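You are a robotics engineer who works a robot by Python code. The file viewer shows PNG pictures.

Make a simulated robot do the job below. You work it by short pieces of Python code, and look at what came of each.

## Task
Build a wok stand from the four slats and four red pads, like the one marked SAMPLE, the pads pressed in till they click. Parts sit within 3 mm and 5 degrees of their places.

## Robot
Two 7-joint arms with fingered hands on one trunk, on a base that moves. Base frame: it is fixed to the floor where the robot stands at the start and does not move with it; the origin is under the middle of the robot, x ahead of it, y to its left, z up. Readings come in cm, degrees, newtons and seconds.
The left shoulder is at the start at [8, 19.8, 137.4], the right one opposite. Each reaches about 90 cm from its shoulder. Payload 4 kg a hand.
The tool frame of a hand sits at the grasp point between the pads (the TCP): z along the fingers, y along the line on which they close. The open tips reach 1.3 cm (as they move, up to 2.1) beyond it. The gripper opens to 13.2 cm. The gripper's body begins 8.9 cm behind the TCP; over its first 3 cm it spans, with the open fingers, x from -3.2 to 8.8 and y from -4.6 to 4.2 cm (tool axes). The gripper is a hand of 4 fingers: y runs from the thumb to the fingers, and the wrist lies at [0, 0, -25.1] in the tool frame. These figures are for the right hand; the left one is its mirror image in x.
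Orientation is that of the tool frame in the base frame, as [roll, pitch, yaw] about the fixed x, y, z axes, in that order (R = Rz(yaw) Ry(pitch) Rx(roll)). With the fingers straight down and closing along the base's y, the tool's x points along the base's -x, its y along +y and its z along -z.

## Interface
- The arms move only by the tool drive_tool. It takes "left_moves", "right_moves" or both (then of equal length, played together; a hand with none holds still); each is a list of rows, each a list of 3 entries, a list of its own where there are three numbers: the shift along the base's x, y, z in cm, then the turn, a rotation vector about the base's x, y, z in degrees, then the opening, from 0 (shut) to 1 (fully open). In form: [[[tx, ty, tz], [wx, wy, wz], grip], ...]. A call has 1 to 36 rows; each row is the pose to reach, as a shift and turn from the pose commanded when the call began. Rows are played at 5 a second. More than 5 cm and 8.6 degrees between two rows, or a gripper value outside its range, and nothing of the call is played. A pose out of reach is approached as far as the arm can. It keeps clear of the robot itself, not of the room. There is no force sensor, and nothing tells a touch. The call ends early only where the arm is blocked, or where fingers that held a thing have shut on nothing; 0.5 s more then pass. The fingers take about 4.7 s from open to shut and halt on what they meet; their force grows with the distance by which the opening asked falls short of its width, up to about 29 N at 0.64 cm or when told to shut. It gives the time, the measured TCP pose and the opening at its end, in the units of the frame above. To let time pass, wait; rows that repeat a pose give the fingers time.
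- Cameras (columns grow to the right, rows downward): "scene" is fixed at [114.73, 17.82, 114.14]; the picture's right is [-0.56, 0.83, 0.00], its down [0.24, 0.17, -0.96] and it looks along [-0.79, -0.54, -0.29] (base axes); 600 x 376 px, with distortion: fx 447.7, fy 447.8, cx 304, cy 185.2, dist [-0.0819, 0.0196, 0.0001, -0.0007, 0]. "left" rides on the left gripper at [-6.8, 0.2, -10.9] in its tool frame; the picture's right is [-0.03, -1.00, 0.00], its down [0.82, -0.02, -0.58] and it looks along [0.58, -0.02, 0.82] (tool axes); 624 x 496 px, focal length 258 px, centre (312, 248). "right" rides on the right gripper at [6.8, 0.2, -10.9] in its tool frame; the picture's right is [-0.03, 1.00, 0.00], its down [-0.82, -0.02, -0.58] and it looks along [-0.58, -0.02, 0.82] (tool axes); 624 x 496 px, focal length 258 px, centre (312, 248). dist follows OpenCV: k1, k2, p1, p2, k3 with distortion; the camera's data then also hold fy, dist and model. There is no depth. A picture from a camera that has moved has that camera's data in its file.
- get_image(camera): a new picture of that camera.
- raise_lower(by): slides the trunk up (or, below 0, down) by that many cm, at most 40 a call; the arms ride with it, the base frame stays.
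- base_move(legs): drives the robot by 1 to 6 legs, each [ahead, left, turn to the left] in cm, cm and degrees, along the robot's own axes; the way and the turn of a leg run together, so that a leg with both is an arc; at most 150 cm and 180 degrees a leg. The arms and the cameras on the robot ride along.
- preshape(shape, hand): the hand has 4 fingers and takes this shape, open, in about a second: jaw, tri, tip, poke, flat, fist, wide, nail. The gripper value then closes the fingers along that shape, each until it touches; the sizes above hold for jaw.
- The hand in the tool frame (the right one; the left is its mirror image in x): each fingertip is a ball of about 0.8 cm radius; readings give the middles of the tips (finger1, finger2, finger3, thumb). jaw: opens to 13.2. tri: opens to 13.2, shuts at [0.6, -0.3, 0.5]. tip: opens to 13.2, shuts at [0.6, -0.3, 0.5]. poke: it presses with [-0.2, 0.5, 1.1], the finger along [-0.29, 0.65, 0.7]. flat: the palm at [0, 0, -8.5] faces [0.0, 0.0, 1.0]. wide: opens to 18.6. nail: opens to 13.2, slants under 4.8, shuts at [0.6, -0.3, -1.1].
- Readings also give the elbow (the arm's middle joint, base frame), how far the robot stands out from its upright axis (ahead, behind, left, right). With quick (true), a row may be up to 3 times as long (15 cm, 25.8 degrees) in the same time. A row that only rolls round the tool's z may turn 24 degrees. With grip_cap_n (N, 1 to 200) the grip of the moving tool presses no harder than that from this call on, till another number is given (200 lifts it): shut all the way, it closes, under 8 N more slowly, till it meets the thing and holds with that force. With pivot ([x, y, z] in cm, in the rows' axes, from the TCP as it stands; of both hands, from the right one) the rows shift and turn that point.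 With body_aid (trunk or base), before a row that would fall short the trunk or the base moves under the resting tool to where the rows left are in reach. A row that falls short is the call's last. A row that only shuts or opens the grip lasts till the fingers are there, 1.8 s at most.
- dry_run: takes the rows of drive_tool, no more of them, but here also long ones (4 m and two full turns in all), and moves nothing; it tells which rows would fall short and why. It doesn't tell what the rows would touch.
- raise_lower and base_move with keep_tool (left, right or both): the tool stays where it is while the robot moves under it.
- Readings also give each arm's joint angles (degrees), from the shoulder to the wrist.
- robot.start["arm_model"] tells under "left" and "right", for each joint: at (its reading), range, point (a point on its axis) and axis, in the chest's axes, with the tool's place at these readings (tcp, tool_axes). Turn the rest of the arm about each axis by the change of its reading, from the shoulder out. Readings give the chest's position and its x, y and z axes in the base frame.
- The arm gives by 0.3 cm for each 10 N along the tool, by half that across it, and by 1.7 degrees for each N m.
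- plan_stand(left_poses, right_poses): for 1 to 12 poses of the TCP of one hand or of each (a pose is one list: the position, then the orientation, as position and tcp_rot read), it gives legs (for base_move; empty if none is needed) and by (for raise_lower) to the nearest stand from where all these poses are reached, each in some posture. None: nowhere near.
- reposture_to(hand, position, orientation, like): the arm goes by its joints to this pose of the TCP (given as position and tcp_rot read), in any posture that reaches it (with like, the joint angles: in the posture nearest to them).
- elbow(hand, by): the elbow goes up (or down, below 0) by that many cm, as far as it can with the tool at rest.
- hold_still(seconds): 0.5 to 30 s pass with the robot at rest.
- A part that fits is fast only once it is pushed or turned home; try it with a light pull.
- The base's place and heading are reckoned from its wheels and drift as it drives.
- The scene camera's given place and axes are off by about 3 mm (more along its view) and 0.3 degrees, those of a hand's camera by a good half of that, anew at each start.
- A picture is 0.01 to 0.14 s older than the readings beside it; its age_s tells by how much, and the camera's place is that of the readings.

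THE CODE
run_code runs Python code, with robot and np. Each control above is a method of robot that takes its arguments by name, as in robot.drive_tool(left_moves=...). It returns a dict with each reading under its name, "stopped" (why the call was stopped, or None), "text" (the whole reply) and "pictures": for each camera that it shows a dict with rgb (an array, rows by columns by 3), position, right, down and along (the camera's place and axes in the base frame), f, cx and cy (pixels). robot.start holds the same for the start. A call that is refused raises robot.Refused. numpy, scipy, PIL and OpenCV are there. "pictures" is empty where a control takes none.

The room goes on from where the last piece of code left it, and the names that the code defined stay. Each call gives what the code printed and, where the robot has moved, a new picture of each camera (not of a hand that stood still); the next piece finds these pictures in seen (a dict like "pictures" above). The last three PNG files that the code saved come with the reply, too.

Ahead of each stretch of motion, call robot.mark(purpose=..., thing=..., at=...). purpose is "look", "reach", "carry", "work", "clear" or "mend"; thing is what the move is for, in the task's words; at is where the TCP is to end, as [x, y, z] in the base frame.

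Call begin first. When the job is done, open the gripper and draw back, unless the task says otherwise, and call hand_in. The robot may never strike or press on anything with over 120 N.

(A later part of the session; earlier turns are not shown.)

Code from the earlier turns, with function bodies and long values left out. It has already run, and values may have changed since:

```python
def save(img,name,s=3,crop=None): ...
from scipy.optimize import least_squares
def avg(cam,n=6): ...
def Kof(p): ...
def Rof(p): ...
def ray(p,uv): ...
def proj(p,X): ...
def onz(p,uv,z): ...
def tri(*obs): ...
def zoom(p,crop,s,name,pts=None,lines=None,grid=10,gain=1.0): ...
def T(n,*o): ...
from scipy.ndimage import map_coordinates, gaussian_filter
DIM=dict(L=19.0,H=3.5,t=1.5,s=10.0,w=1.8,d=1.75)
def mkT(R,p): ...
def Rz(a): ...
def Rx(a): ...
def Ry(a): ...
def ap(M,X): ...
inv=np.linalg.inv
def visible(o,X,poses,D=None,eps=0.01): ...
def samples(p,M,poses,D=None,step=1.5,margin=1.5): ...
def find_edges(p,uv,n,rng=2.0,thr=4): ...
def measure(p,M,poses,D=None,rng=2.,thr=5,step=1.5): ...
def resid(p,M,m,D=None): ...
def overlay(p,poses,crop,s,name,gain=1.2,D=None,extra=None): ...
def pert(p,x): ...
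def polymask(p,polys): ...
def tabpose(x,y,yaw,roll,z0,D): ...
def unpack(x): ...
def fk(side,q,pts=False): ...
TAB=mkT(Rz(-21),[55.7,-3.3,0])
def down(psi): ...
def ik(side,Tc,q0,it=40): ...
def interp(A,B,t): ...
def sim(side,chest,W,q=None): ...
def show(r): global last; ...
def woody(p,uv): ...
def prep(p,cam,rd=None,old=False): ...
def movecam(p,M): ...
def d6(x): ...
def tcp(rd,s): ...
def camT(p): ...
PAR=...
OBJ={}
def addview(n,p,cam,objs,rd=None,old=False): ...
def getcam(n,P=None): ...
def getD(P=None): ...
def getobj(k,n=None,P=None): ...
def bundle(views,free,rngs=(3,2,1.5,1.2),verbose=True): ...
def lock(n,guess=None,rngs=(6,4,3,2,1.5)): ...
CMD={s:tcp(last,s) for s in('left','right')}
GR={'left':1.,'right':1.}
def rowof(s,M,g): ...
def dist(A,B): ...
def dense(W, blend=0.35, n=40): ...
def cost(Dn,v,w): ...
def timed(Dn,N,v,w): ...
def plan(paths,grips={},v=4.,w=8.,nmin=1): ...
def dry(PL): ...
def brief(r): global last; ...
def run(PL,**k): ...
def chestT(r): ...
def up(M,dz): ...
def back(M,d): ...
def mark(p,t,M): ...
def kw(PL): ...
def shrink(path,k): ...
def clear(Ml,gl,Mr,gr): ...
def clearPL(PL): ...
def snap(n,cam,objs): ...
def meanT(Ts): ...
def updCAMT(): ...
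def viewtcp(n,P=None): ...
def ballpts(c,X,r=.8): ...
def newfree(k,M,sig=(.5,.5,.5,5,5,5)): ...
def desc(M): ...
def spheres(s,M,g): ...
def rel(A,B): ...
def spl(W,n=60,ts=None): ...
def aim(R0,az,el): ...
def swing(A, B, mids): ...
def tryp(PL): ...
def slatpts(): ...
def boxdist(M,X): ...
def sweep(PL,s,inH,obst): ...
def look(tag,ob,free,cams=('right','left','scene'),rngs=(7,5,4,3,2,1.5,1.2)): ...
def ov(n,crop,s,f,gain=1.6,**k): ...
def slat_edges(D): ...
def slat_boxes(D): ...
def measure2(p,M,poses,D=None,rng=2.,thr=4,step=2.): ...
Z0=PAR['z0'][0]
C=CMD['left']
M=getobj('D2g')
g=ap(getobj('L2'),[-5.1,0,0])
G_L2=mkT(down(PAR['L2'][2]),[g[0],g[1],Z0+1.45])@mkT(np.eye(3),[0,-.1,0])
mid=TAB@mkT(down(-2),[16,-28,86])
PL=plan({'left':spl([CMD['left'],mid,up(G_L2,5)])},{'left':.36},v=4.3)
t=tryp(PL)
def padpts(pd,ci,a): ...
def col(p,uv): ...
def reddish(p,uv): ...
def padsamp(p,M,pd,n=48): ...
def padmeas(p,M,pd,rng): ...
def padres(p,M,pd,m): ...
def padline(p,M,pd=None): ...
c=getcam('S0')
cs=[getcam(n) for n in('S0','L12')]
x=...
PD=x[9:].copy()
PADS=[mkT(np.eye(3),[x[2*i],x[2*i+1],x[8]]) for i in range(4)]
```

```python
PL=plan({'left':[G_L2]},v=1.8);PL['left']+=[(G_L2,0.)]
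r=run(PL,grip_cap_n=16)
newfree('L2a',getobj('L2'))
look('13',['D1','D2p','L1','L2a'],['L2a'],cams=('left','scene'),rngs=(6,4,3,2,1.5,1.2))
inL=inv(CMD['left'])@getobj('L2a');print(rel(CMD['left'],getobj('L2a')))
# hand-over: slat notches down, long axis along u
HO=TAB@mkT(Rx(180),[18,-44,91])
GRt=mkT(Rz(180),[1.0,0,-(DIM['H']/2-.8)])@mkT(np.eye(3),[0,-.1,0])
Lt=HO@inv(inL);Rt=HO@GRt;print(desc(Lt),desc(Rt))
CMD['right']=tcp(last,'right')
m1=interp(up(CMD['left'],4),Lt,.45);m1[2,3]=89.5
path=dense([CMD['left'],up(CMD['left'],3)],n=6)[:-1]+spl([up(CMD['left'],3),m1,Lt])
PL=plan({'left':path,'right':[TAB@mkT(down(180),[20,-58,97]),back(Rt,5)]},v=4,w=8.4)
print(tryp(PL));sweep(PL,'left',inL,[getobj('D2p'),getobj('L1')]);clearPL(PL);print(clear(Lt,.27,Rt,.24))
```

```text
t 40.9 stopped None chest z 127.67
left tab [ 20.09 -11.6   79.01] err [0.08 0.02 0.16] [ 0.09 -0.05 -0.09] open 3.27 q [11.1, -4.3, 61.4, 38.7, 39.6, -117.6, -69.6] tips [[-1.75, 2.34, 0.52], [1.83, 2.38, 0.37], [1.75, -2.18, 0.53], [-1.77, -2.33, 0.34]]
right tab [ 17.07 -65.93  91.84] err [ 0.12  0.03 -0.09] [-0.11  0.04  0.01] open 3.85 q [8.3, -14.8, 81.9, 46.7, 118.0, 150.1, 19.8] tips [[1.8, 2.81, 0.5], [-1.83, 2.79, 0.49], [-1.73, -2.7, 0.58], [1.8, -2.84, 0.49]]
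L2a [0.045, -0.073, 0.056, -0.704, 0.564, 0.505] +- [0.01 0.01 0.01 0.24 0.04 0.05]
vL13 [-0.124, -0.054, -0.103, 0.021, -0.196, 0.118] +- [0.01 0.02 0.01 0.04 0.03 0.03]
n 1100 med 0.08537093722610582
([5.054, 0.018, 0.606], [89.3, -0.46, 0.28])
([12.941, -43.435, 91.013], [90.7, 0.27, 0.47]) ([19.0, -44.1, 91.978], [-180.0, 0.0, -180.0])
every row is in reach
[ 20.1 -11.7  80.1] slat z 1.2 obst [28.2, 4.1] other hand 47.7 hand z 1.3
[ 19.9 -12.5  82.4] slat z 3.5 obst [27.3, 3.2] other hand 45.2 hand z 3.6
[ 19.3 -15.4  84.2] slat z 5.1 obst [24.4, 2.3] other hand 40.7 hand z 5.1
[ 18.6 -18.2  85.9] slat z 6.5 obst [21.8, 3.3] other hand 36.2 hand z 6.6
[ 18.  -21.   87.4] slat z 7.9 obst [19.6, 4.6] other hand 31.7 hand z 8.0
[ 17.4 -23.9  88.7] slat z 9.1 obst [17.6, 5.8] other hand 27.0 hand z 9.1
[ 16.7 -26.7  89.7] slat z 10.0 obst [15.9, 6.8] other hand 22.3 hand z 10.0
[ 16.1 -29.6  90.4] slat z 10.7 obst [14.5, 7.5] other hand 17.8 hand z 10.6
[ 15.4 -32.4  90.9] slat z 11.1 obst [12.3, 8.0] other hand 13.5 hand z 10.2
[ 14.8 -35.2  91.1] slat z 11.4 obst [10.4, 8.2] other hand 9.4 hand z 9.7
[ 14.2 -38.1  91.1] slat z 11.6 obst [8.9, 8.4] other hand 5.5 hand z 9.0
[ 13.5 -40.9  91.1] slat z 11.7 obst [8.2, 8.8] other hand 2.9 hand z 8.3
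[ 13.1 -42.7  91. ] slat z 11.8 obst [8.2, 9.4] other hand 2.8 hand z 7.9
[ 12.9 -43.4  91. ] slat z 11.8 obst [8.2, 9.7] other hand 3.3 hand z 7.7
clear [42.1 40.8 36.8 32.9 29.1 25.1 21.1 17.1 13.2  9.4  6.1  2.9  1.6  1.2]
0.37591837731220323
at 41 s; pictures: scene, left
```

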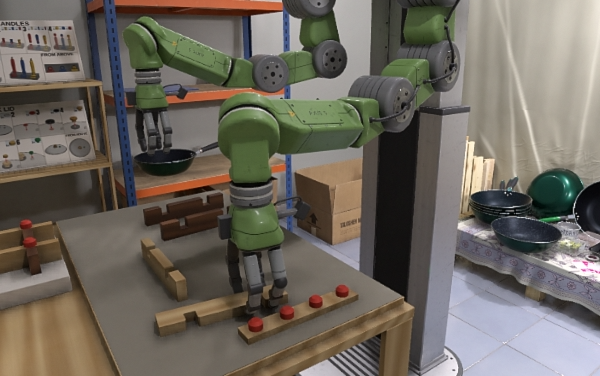

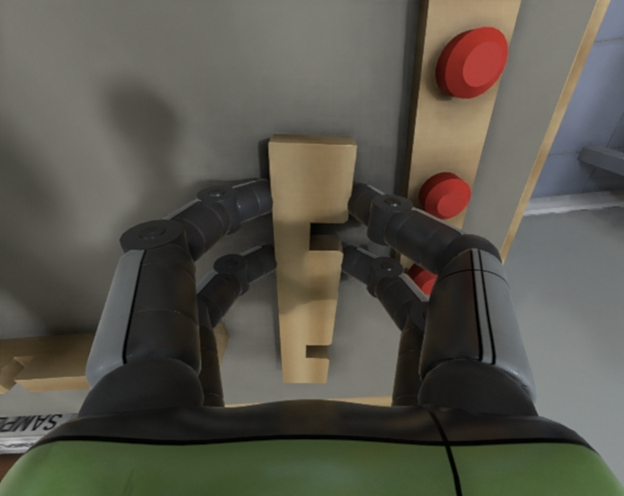

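```python
HO=TAB@mkT(Rx(180),[18,-44,92.3])
Lt=HO@inv(inL);Rt=HO@GRt
m1=interp(up(CMD['left'],4),Lt,.45);m1[2,3]=90.5
path=dense([CMD['left'],up(CMD['left'],4)],n=6)[:-1]+spl([up(CMD['left'],4),m1,Lt])
PL=plan({'left':path,'right':[TAB@mkT(down(180),[21,-57,98]),back(Rt,4.6)]},{'right':.27},v=3.6,w=8.)
t=tryp(PL);print(t);clearPL(PL)
if t=='every row is in reach':
    mark('carry','the first light slat, to the other hand',Lt);r=run(PL)
    newfree('L2b',HO)
    look('14',['D1','D2p','L1','L2b'],['L2b'])
    print(desc(getobj('L2b')),rel(CMD['left'],getobj('L2b')),rel(CMD['right'],getobj('L2b')))
    ov('R14',(100,0,624,400),2.5,'a.png',1.2);ov('L14',(0,0,524,400),2.5,'b.png',1.2)
```

```text
every row is in reach
clear [42.1 41.2 38.  34.3 30.8 27.2 23.5 19.8 16.1 12.4  8.9  5.7  2.8  1.4
  1.1]
t 45.1 stopped None chest z 127.4
left tab [ 12.94 -43.44  92.4 ] err [-0.01 -0.    0.09] [0.43 0.3  0.23] open 3.27 q [3.2, -23.1, 72.9, 26.4, 125.3, -112.7, -66.5] tips [[-1.75, 2.34, 0.52], [1.82, 2.35, 0.4], [1.68, -2.23, 0.48], [-1.77, -2.33, 0.34]]
right tab [ 18.92 -44.17  98.03] err [-0.1  -0.04  0.15] [-0.19  0.07 -0.  ] open 3.48 q [-19.8, 1.0, 84.5, 31.2, 110.6, 158.5, 40.5] tips [[1.73, 2.63, 0.5], [-1.81, 2.59, 0.55], [-1.8, -2.51, 0.57], [1.75, -2.63, 0.5]]
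L2b [0.042, -0.011, -0.073, 0.926, -0.42, -0.501] +- [0.01 0.01 0.01 0.23 0.04 0.04]
vR14 [-0.008, 0.008, 0.027, -0.052, 0.012, 0.017] +- [0.02 0.02 0.01 0.04 0.03 0.02]
vL14 [0.063, -0.085, 0.006, -0.08, 0.019, 0.011] +- [0.01 0.01 0.01 0.02 0.02 0.02]
n 2184 med 0.06911244090307361
([18.042, -43.989, 92.373], [-179.07, 0.42, 0.5]) ([5.093, -0.009, 0.661], [89.86, -0.19, 0.15]) ([0.889, 0.269, 5.61], [1.03, -0.47, 179.51])
at 45 s; pictures: scene, right, left, a.png, b.png
```

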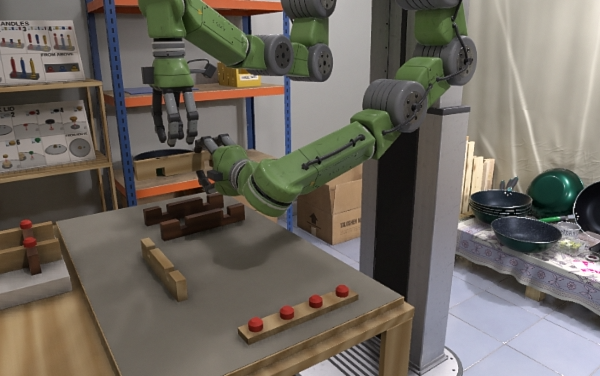

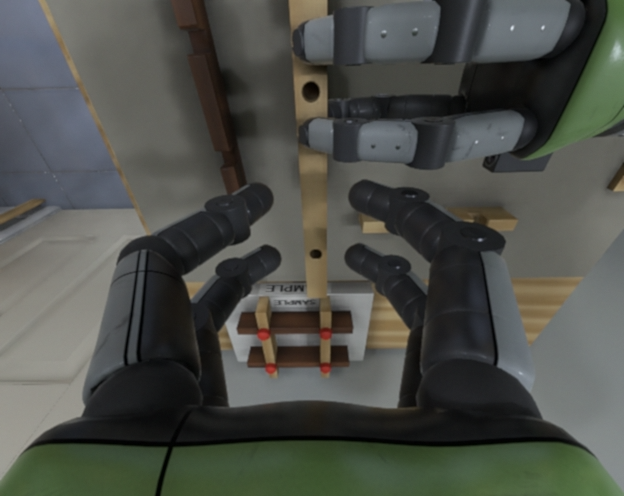

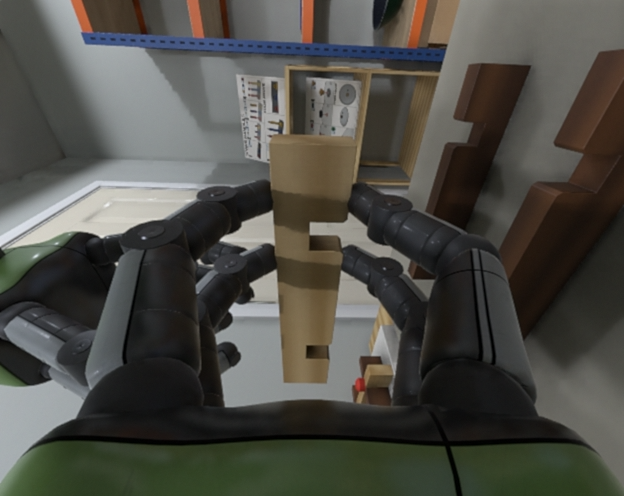

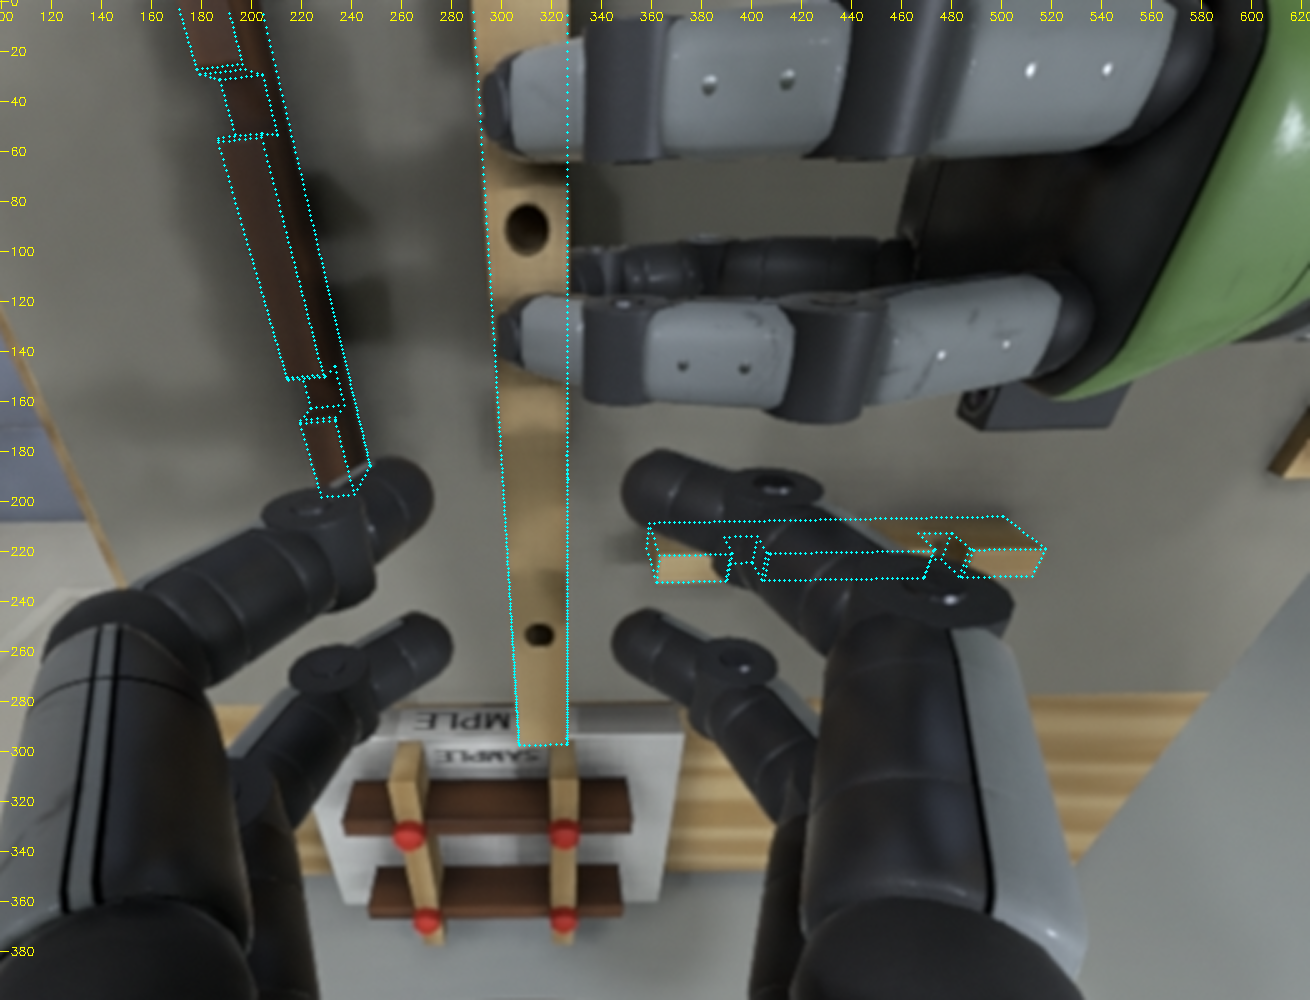

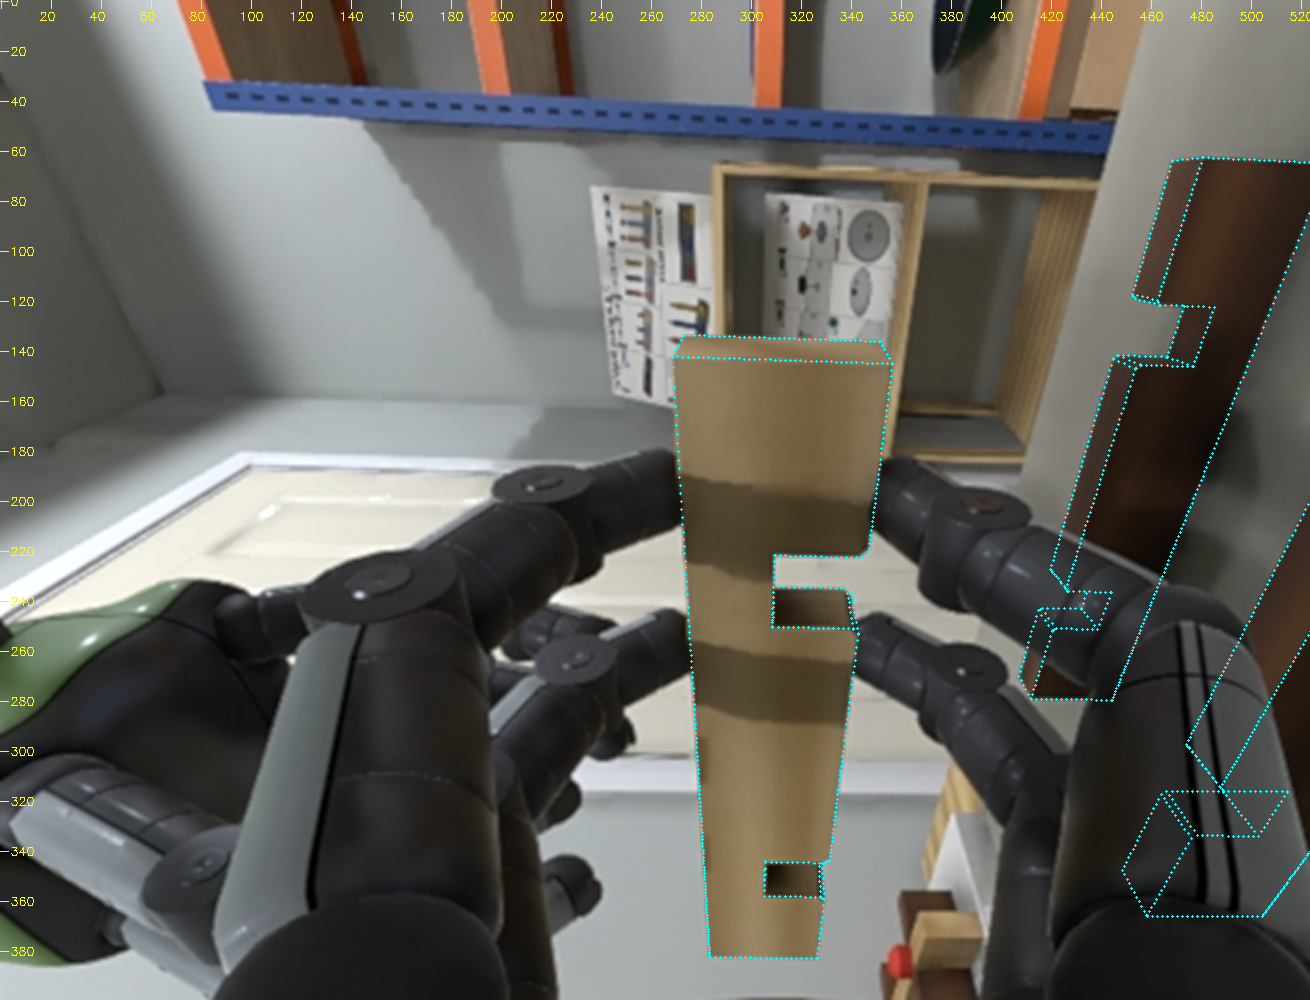

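```python
Rt=getobj('L2b')@GRt
PL=plan({'right':[Rt]},{'right':.22},v=2.);PL['right']+=[(Rt,0.)]
clearPL(PL);t=tryp(PL);print(t)
if t=='every row is in reach':
    mark('reach','the light slat in the left hand',Rt);r=run(PL,grip_cap_n=20)
    newfree('L2c',getobj('L2b'))
    look('15',['D1','D2p','L1','L2c'],['L2c'])
    print(desc(getobj('L2c')),rel(CMD['left'],getobj('L2c')),rel(CMD['right'],getobj('L2c')))
```

```text
clear [0.9 0.7 0.4 0.4 0.5 0.4]
every row is in reach
t 47.8 stopped None chest z 127.38
left tab [ 12.91 -43.41  92.42] err [-0.03 -0.   -0.02] [-0.05  0.06  0.  ] open 3.27 q [3.2, -23.3, 73.0, 26.5, 125.3, -112.7, -66.5] tips [[-1.75, 2.34, 0.52], [1.82, 2.35, 0.4], [1.85, -2.19, 0.53], [-1.86, -2.27, 0.53]]
right tab [ 19.1  -44.07  93.32] err [ 0.06  0.   -0.02] [-0.03 -0.01 -0.  ] open 1.2 q [-19.3, -1.4, 79.7, 33.4, 122.9, 145.6, 51.0] tips [[1.82, 1.36, 0.46], [-1.84, 1.33, 0.56], [-1.75, -1.34, 0.49], [1.86, -1.36, 0.47]]
L2c [-0.016, -0.019, -0.048, -0.122, 0.29, -0.297] +- [0.01 0.01 0.01 0.24 0.04 0.04]
vR15 [0.048, -0.002, 0.08, -0.067, 0.01, 0.093] +- [0.02 0.02 0.01 0.04 0.03 0.02]
vL15 [0.054, -0.1, 0.008, -0.075, 0.029, 0.027] +- [0.01 0.01 0.01 0.02 0.02 0.02]
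n 2286 med 0.08320815800825995
([18.026, -43.971, 92.422], [-179.19, 0.12, 0.8]) ([5.104, 0.016, 0.66], [89.73, 0.09, 0.36]) ([1.073, 0.13, 0.821], [-0.29, 0.25, 179.74])
at 48 s; pictures: scene, right
```

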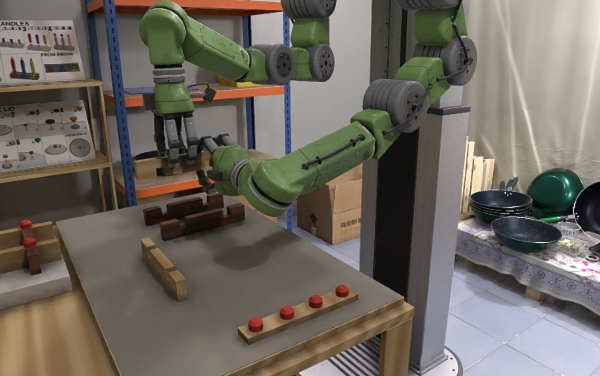

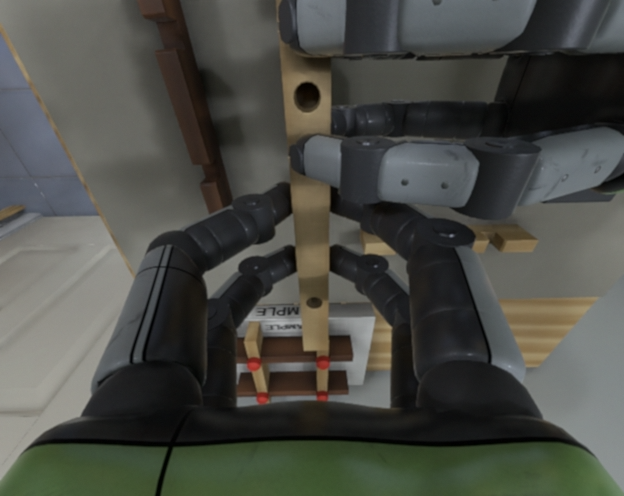

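```python
C=CMD['left'];Lmid=TAB@mkT(Rx(-50)@down(0),[15,-31,90])
mark('clear','the first light slat',Lmid)
GR['left']=.37
PL=plan({'left':[back(C,5),Lmid]},v=3.5,w=8)
PL['left']=[(C,.37)]+PL['left']
clearPL(PL);t=tryp(PL);print(t)
if t=='every row is in reach': r=run(PL)
# add the holes to the model
_se=slat_edges;_sm=samples;RH=[.43];HOLES=[False]
def slat_edges(D):
    E=list(_se(D))
    for cx in(-D['s']/2,D['s']/2):
        for a in np.linspace(0,2*np.pi,24,endpoint=False):
            m=np.array([cx+RH[0]*np.cos(a),RH[0]*np.sin(a),-D['H']/2]);t=np.array([-np.sin(a),np.cos(a),0])*.002
            E.append([m-t,m+t])
    return np.array(E)
def samples(p,M,poses,D=None,step=1.5,margin=1.5):
    I,Tt=_sm(p,M,poses,D,step,margin);k=I<48;I,Tt=I[k],Tt[k]
    if HOLES[0] and p['cam']!='scene':
        E=slat_edges(D or DIM);J=np.arange(48,96);X=ap(M,E[J].mean(1));v=p['position']-X;dd=np.linalg.norm(v,axis=1);uv=proj(p,X)
        ok=visible(np.array(p['position']),X,poses,D)&(dd<25)&(v@-M[:3,2]/dd>.5)&(uv>4).all(1)&(uv<[620,490]).all(1)&(-v@p['along']>1)
        I=np.r_[I,J[ok]];Tt=np.r_[Tt,np.full(ok.sum(),.5)]
    return I,Tt
_go=getobj;_m2=measure2;LIGHT=[]
def getobj(k,n=None,P=None):
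    M=_go(k,n,P)
    if P is None and k[0]=='L': LIGHT.append(M);del LIGHT[:-20]
    return M
def measure2(p,M,poses,D=None,rng=2.,thr=4,step=2.):
    HOLES[0]=any(M is L for L in LIGHT);m=_m2(p,M,poses,D,rng,thr,step);HOLES[0]=False;return m
def holepts(M): return ap(M,slat_edges(DIM)[48:].mean(1))
newfree('L2d',getobj('L2c'))
look('16',['D1','D2p','L1','L2d'],['L2d'])
print(desc(getobj('L2d')),rel(CMD['right'],getobj('L2d')))
ov('R16',(250,50,370,150),10,'a.png',1.2,extra=holepts(getobj('L2d')));ov('R16',(260,270,370,370),10,'b.png',1.2,extra=holepts(getobj('L2d')))
```

```text
clear [0.5 0.6 0.7 1.4 2.  2.9 3.8 4.8 5.4 5.6]
every row is in reach
t 51.1 stopped None chest z 127.38
left tab [ 14.91 -31.11  90.03] err [-0.12 -0.07  0.03] [-0.45  0.5  -0.3 ] open 4.98 q [12.3, -22.9, 84.5, 33.4, 97.2, -129.4, -47.4] tips [[-1.83, 3.21, 0.47], [1.77, 3.19, 0.44], [1.79, -3.18, 0.52], [-1.84, -3.17, 0.52]]
right tab [ 19.1  -44.04  93.34] err [0.02 0.06 0.11] [-0.17  0.09 -0.04] open 1.22 q [-19.3, -1.5, 79.8, 33.4, 122.9, 145.6, 51.0] tips [[1.82, 1.36, 0.46], [-1.84, 1.33, 0.56], [-1.75, -1.34, 0.49], [1.78, -1.36, 0.39]]
L2d [-0.03, -0.034, -0.043, -0.145, 0.052, 0.081] +- [0.01 0.01 0.01 0.28 0.04 0.03]
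vR16 [0.054, 0.02, 0.055, -0.054, -0.002, 0.097] +- [0.02 0.01 0.01 0.03 0.03 0.02]
vL16 [-0.023, 0.007, -0.104, -0.028, 0.044, 0.011] +- [0.01 0.02 0.01 0.03 0.03 0.02]
n 2374 med 0.08140355499299494
([17.996, -43.938, 92.466], [-179.34, 0.07, 0.71]) ([1.096, 0.133, 0.819], [-0.42, 0.3, 179.82])
at 51 s; pictures: scene, left, a.png, b.png
```

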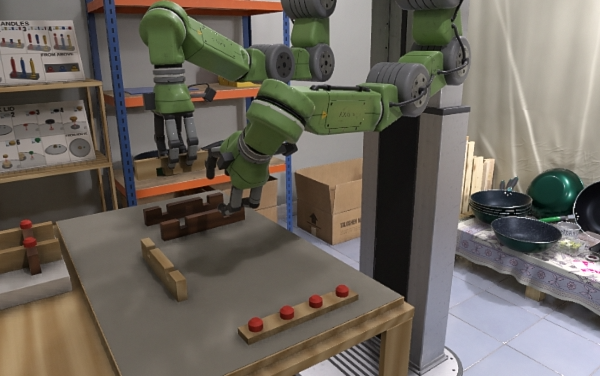

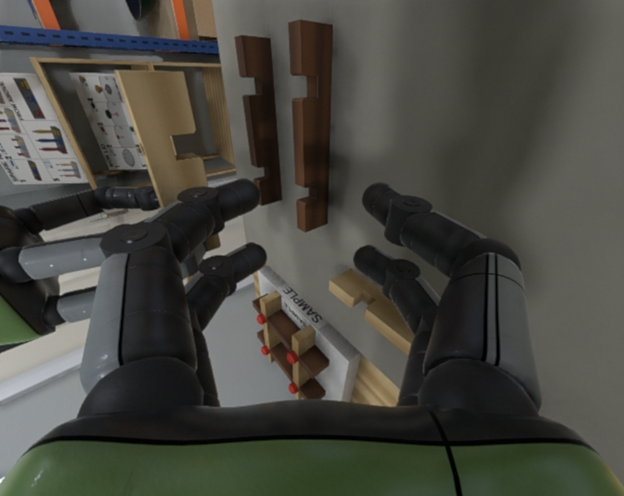

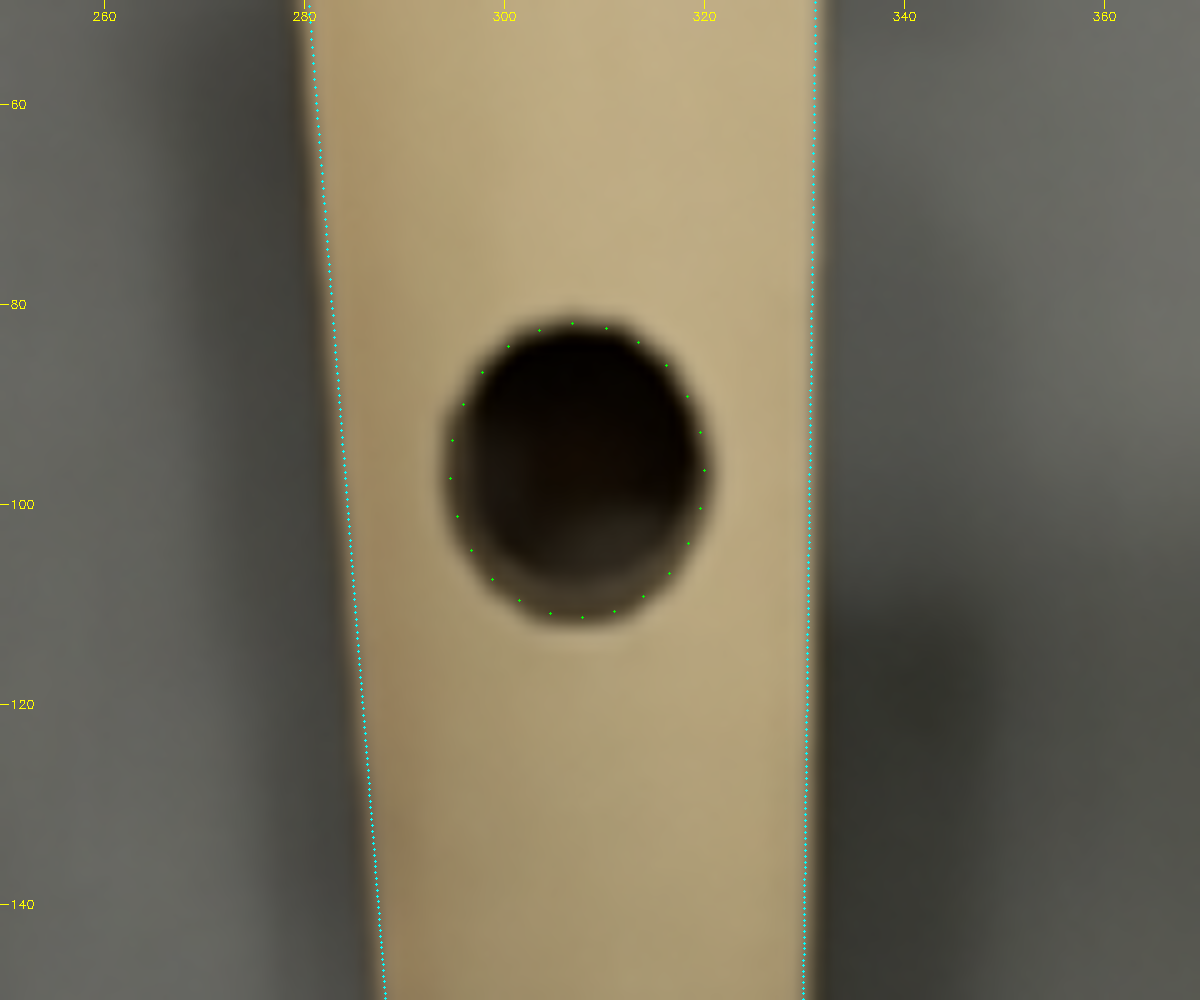

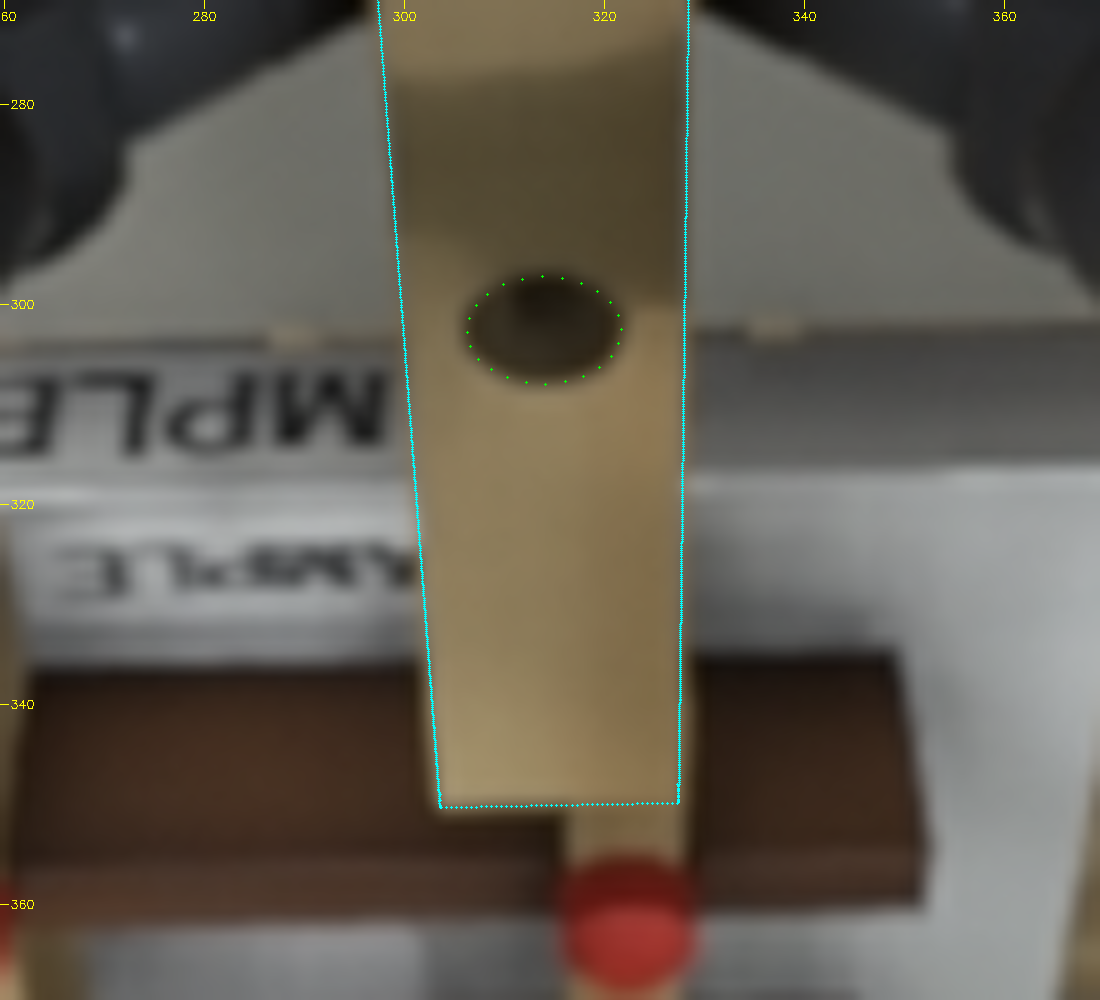

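```python
RH[0]=.45
def lightgoal(sgn,A='D1',B='D2p'):
    a=ap(getobj(A),[sgn*DIM['s']/2,0,0]);b=ap(getobj(B),[sgn*DIM['s']/2,0,0]);d=b-a
    return mkT(Rz(np.degrees(np.arctan2(d[1],d[0])))@Rx(180),(a+b)/2)
G2=lightgoal(-1);inR=inv(CMD['right'])@getobj('L2d')
PL=plan({'right':[up(G2,6.5)@inv(inR),up(G2,4.0)@inv(inR)]},v=2,w=8)
t=tryp({'right':PL['right']+[(G2@inv(inR),0.)]});print(t);sweep(PL,'right',inR,[getobj('D1'),getobj('D2p')]);c=clearPL(PL)
if t=='every row is in reach' and c>2:
    mark('carry','the first light slat',G2@inv(inR));r=run(PL)
    newfree('L2e',tcp(last,'right')@inR)
    look('17',['D1','D2p','L1','L2e'],['L2e'])
    print('to goal',rel(G2,getobj('L2e')),'in hand',rel(CMD['right'],getobj('L2e')))
    ov('R17',(0,0,624,400),2.5,'a.png',1.4);ov('L17',(180,0,400,250),5,'b.png',1.4)
```

```text
every row is in reach
[ 18.9 -44.2  93.1] slat z 13.1 obst [12.5, 9.5] other hand 9.0 hand z 14.3
[ 18.3 -44.4  92.7] slat z 12.6 obst [11.3, 9.1] other hand 9.2 hand z 13.9
[ 17.5 -44.8  92.1] slat z 12.1 obst [9.9, 8.5] other hand 9.2 hand z 13.3
[ 16.7 -45.1  91.5] slat z 11.5 obst [8.6, 7.9] other hand 8.7 hand z 12.7
[ 15.9 -45.5  90.9] slat z 10.9 obst [7.6, 7.4] other hand 7.9 hand z 12.2
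[ 15.2 -45.8  90.4] slat z 10.3 obst [6.8, 6.8] other hand 6.6 hand z 11.6
[ 14.4 -46.1  89.8] slat z 9.8 obst [6.2, 6.2] other hand 5.6 hand z 11.0
[ 13.6 -46.5  89.2] slat z 9.2 obst [5.6, 5.7] other hand 5.0 hand z 10.5
[ 12.9 -46.8  88.7] slat z 8.6 obst [5.1, 5.1] other hand 5.1 hand z 9.9
[ 12.1 -47.2  88.1] slat z 8.1 obst [4.5, 4.5] other hand 5.4 hand z 9.3
[ 11.3 -47.5  87.5] slat z 7.5 obst [3.9, 4.0] other hand 5.9 hand z 8.8
[ 10.5 -47.8  87. ] slat z 7.0 obst [3.4, 3.4] other hand 6.6 hand z 8.2
[  9.9 -48.1  85.7] slat z 5.7 obst [2.1, 2.1] other hand 8.0 hand z 6.9
[  9.9 -48.1  84.5] slat z 4.5 obst [0.9, 0.9] other hand 8.8 hand z 5.7
[  9.9 -48.1  84. ] slat z 4.0 obst [0.4, 0.4] other hand 9.1 hand z 5.2
clear [ 5.7  5.9  5.6  5.6  6.   6.1  6.6  7.4  8.4  9.6 10.4 10.7 10.6 10.2
 10.1]
t 54.6 stopped None chest z 127.08
left tab [ 14.9  -31.15  90.04] err [-0.1  -0.04  0.08] [-0.07 -0.   -0.02] open 4.98 q [12.3, -23.2, 86.6, 31.0, 96.7, -128.7, -48.3] tips [[-1.83, 3.21, 0.47], [1.77, 3.19, 0.44], [1.79, -3.18, 0.52], [-1.84, -3.17, 0.52]]
right tab [  9.79 -48.07  84.04] err [-0.07  0.09  0.05] [0.16 0.14 0.29] open 1.22 q [-18.8, -35.7, 90.8, 46.3, 134.6, 127.4, -29.5] tips [[1.82, 1.36, 0.46], [-1.84, 1.33, 0.56], [-1.75, -1.34, 0.49], [1.8, -1.33, 0.53]]
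L2e [-0.04, 0.274, -0.008, 0.631, -0.297, -0.034] +- [0.   0.01 0.01 0.19 0.05 0.03]
vR17 [-0.262, 0.102, 0.072, -0.029, -0.035, -0.021] +- [0.01 0.01 0.01 0.02 0.02 0.01]
vL17 [-0.048, 0.0, -0.096, 0.012, 0.055, 0.109] +- [0.01 0.02 0.01 0.03 0.03 0.02]
n 2553 med 0.08763874959503447
to goal ([0.031, 0.183, -4.057], [0.81, -0.19, -0.33]) in hand ([1.084, 0.137, 0.805], [0.23, 0.05, 179.78])
at 55 s; pictures: scene, right, a.png, b.png
```

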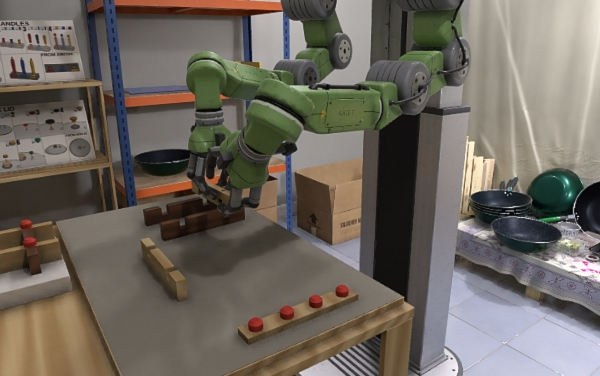

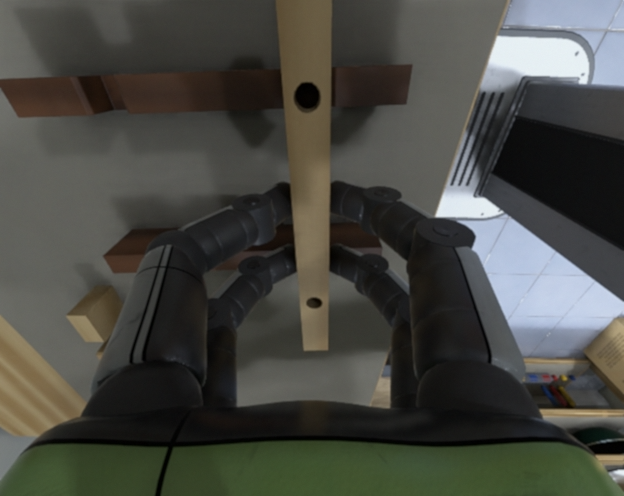

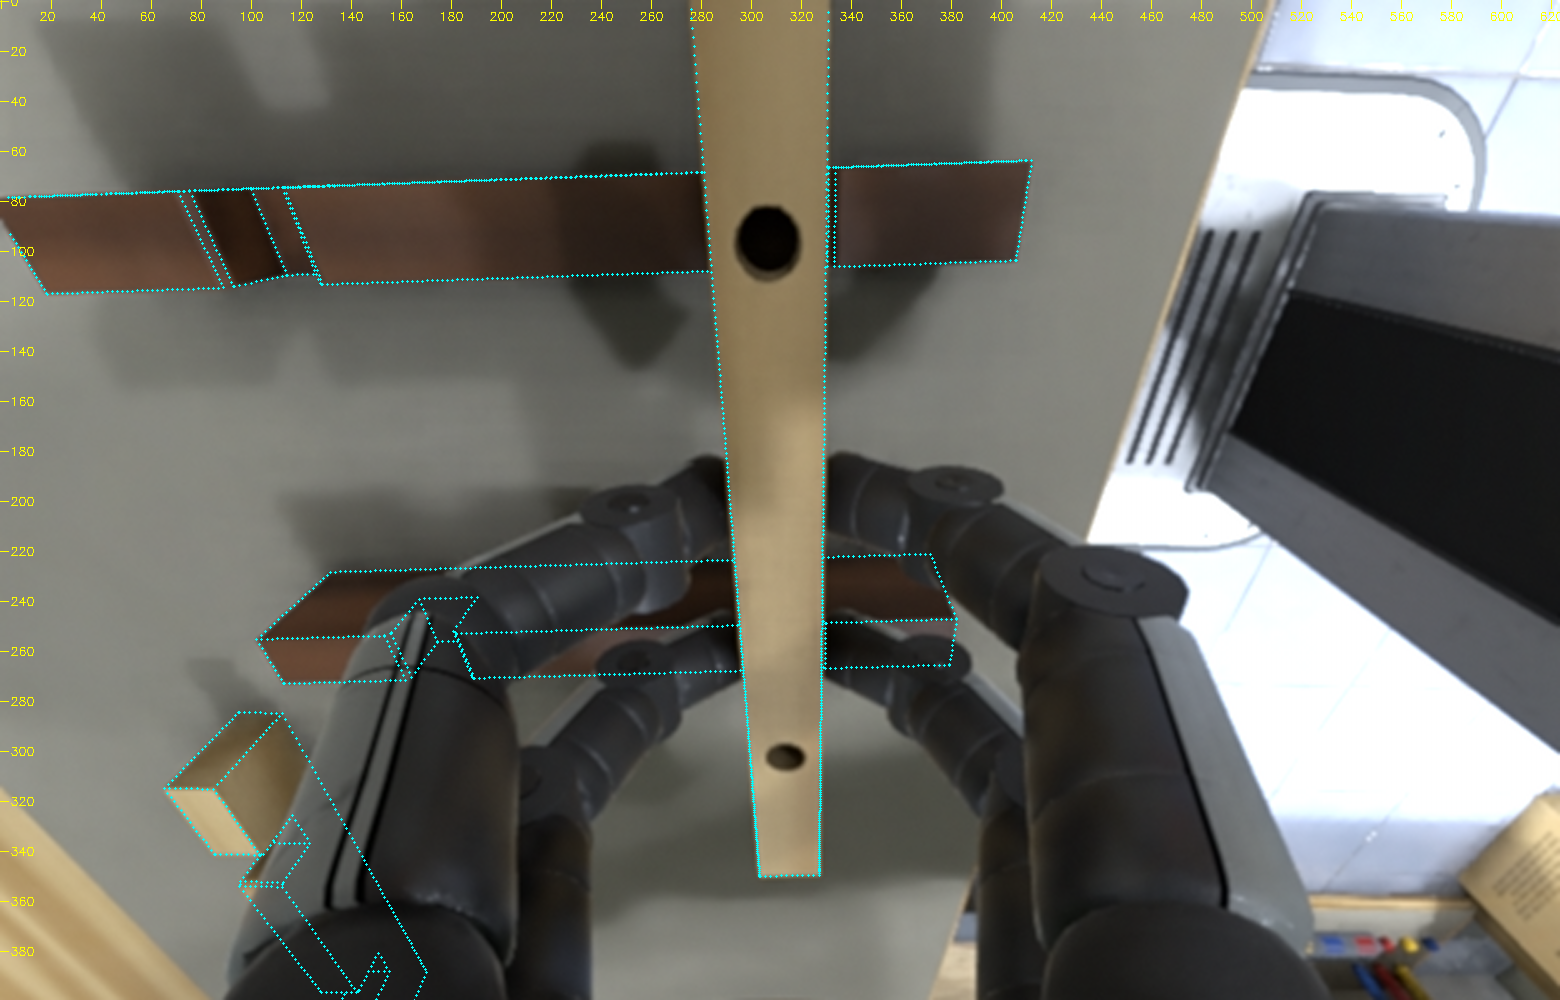

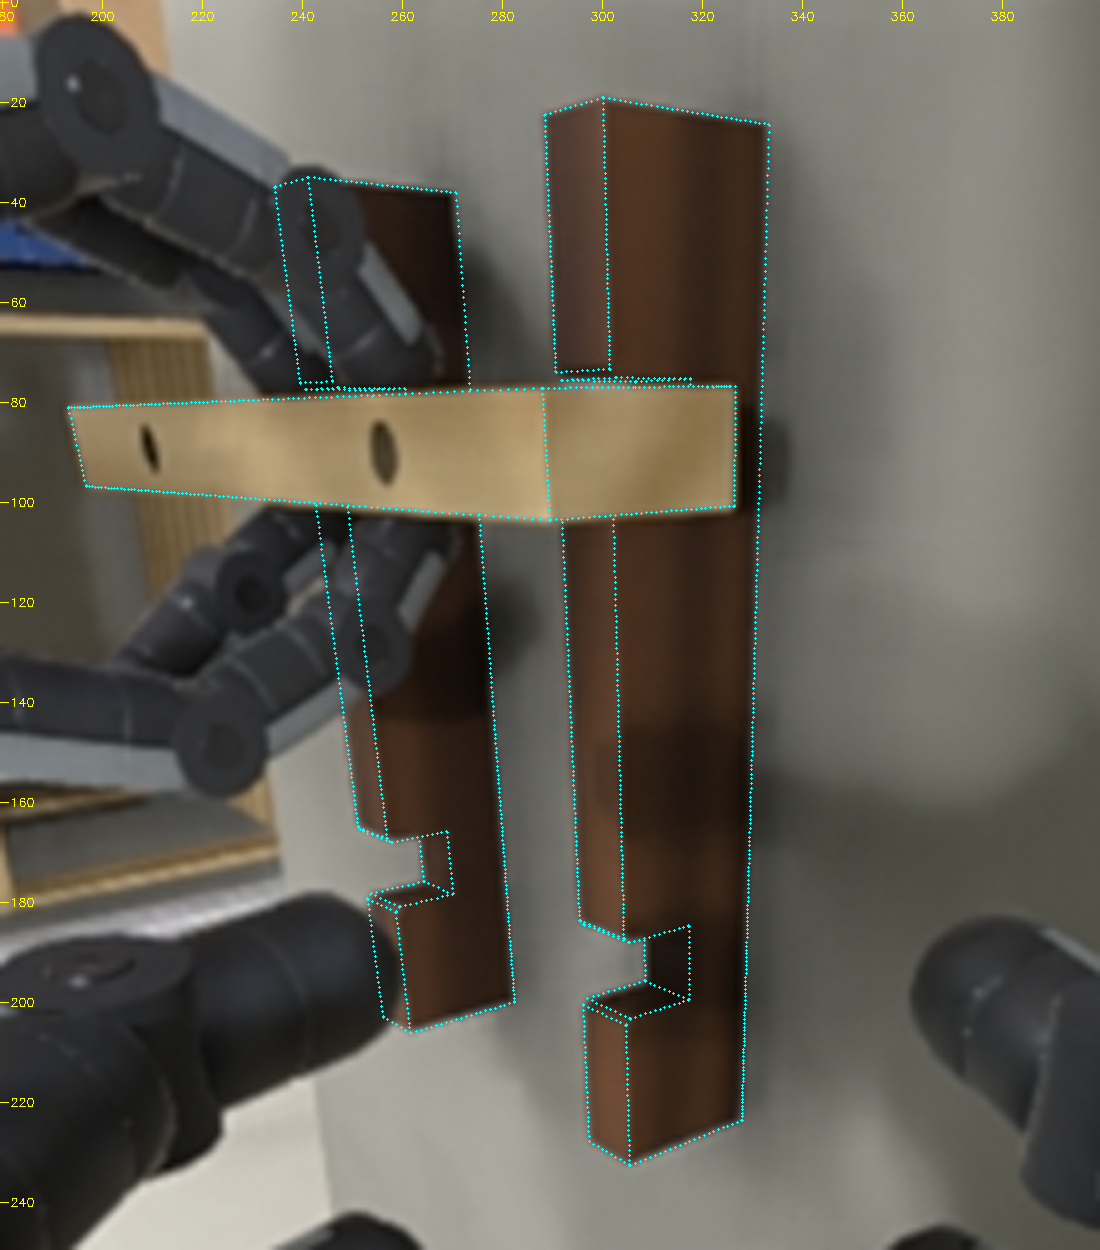

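```python
inR=inv(CMD['right'])@getobj('L2e')
PL={'right':[(up(G2,d)@inv(inR),0.) for d in(3.85,3.5,3.0,2.5,2.15)]}
t=tryp(PL);print(t)
if t=='every row is in reach':
    r=run(PL)
    newfree('L2f',CMD['right']@inR)
    look('18',['D1','D2p','L1','L2f'],['L2f'],rngs=(4,3,2,1.5,1.2))
    print('to goal',rel(G2,getobj('L2f')),'in hand',rel(CMD['right'],getobj('L2f')))
    ov('R18',(200,30,460,360),4,'a.png',1.4);ov('L18',(180,0,400,250),5,'b.png',1.4)
```

```text
every row is in reach
t 55.8 stopped None chest z 126.71
left tab [ 14.88 -31.07  90.01] err [-0.06  0.09  0.03] [-0.09  0.03  0.02] open 4.98 q [12.4, -23.5, 88.2, 29.5, 96.5, -128.6, -48.7] tips [[-1.83, 3.21, 0.47], [1.77, 3.19, 0.44], [1.79, -3.18, 0.52], [-1.84, -3.17, 0.52]]
right tab [  9.66 -48.19  82.15] err [-0.22  0.04  0.02] [-0.23  0.1  -0.36] open 1.22 q [-19.1, -35.6, 86.2, 50.1, 135.7, 125.1, -27.4] tips [[1.82, 1.36, 0.46], [-1.84, 1.33, 0.56], [-1.75, -1.34, 0.49], [1.8, -1.33, 0.53]]
L2f [0.015, -0.014, -0.021, -0.993, -0.185, 0.2] +- [0.   0.01 0.01 0.19 0.06 0.03]
vR18 [-0.156, 0.032, 0.084, -0.024, -0.064, 0.023] +- [0.01 0.01 0.01 0.02 0.02 0.02]
vL18 [-0.034, 0.003, -0.113, 0.01, 0.008, 0.11] +- [0.01 0.02 0.01 0.03 0.03 0.02]
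n 2546 med 0.08483038675849042
to goal ([0.015, -0.014, -2.171], [-0.99, -0.18, 0.2]) in hand ([1.094, 0.105, 0.779], [-0.74, 0.01, 179.78])
at 56 s; pictures: scene, right, a.png, b.png
```

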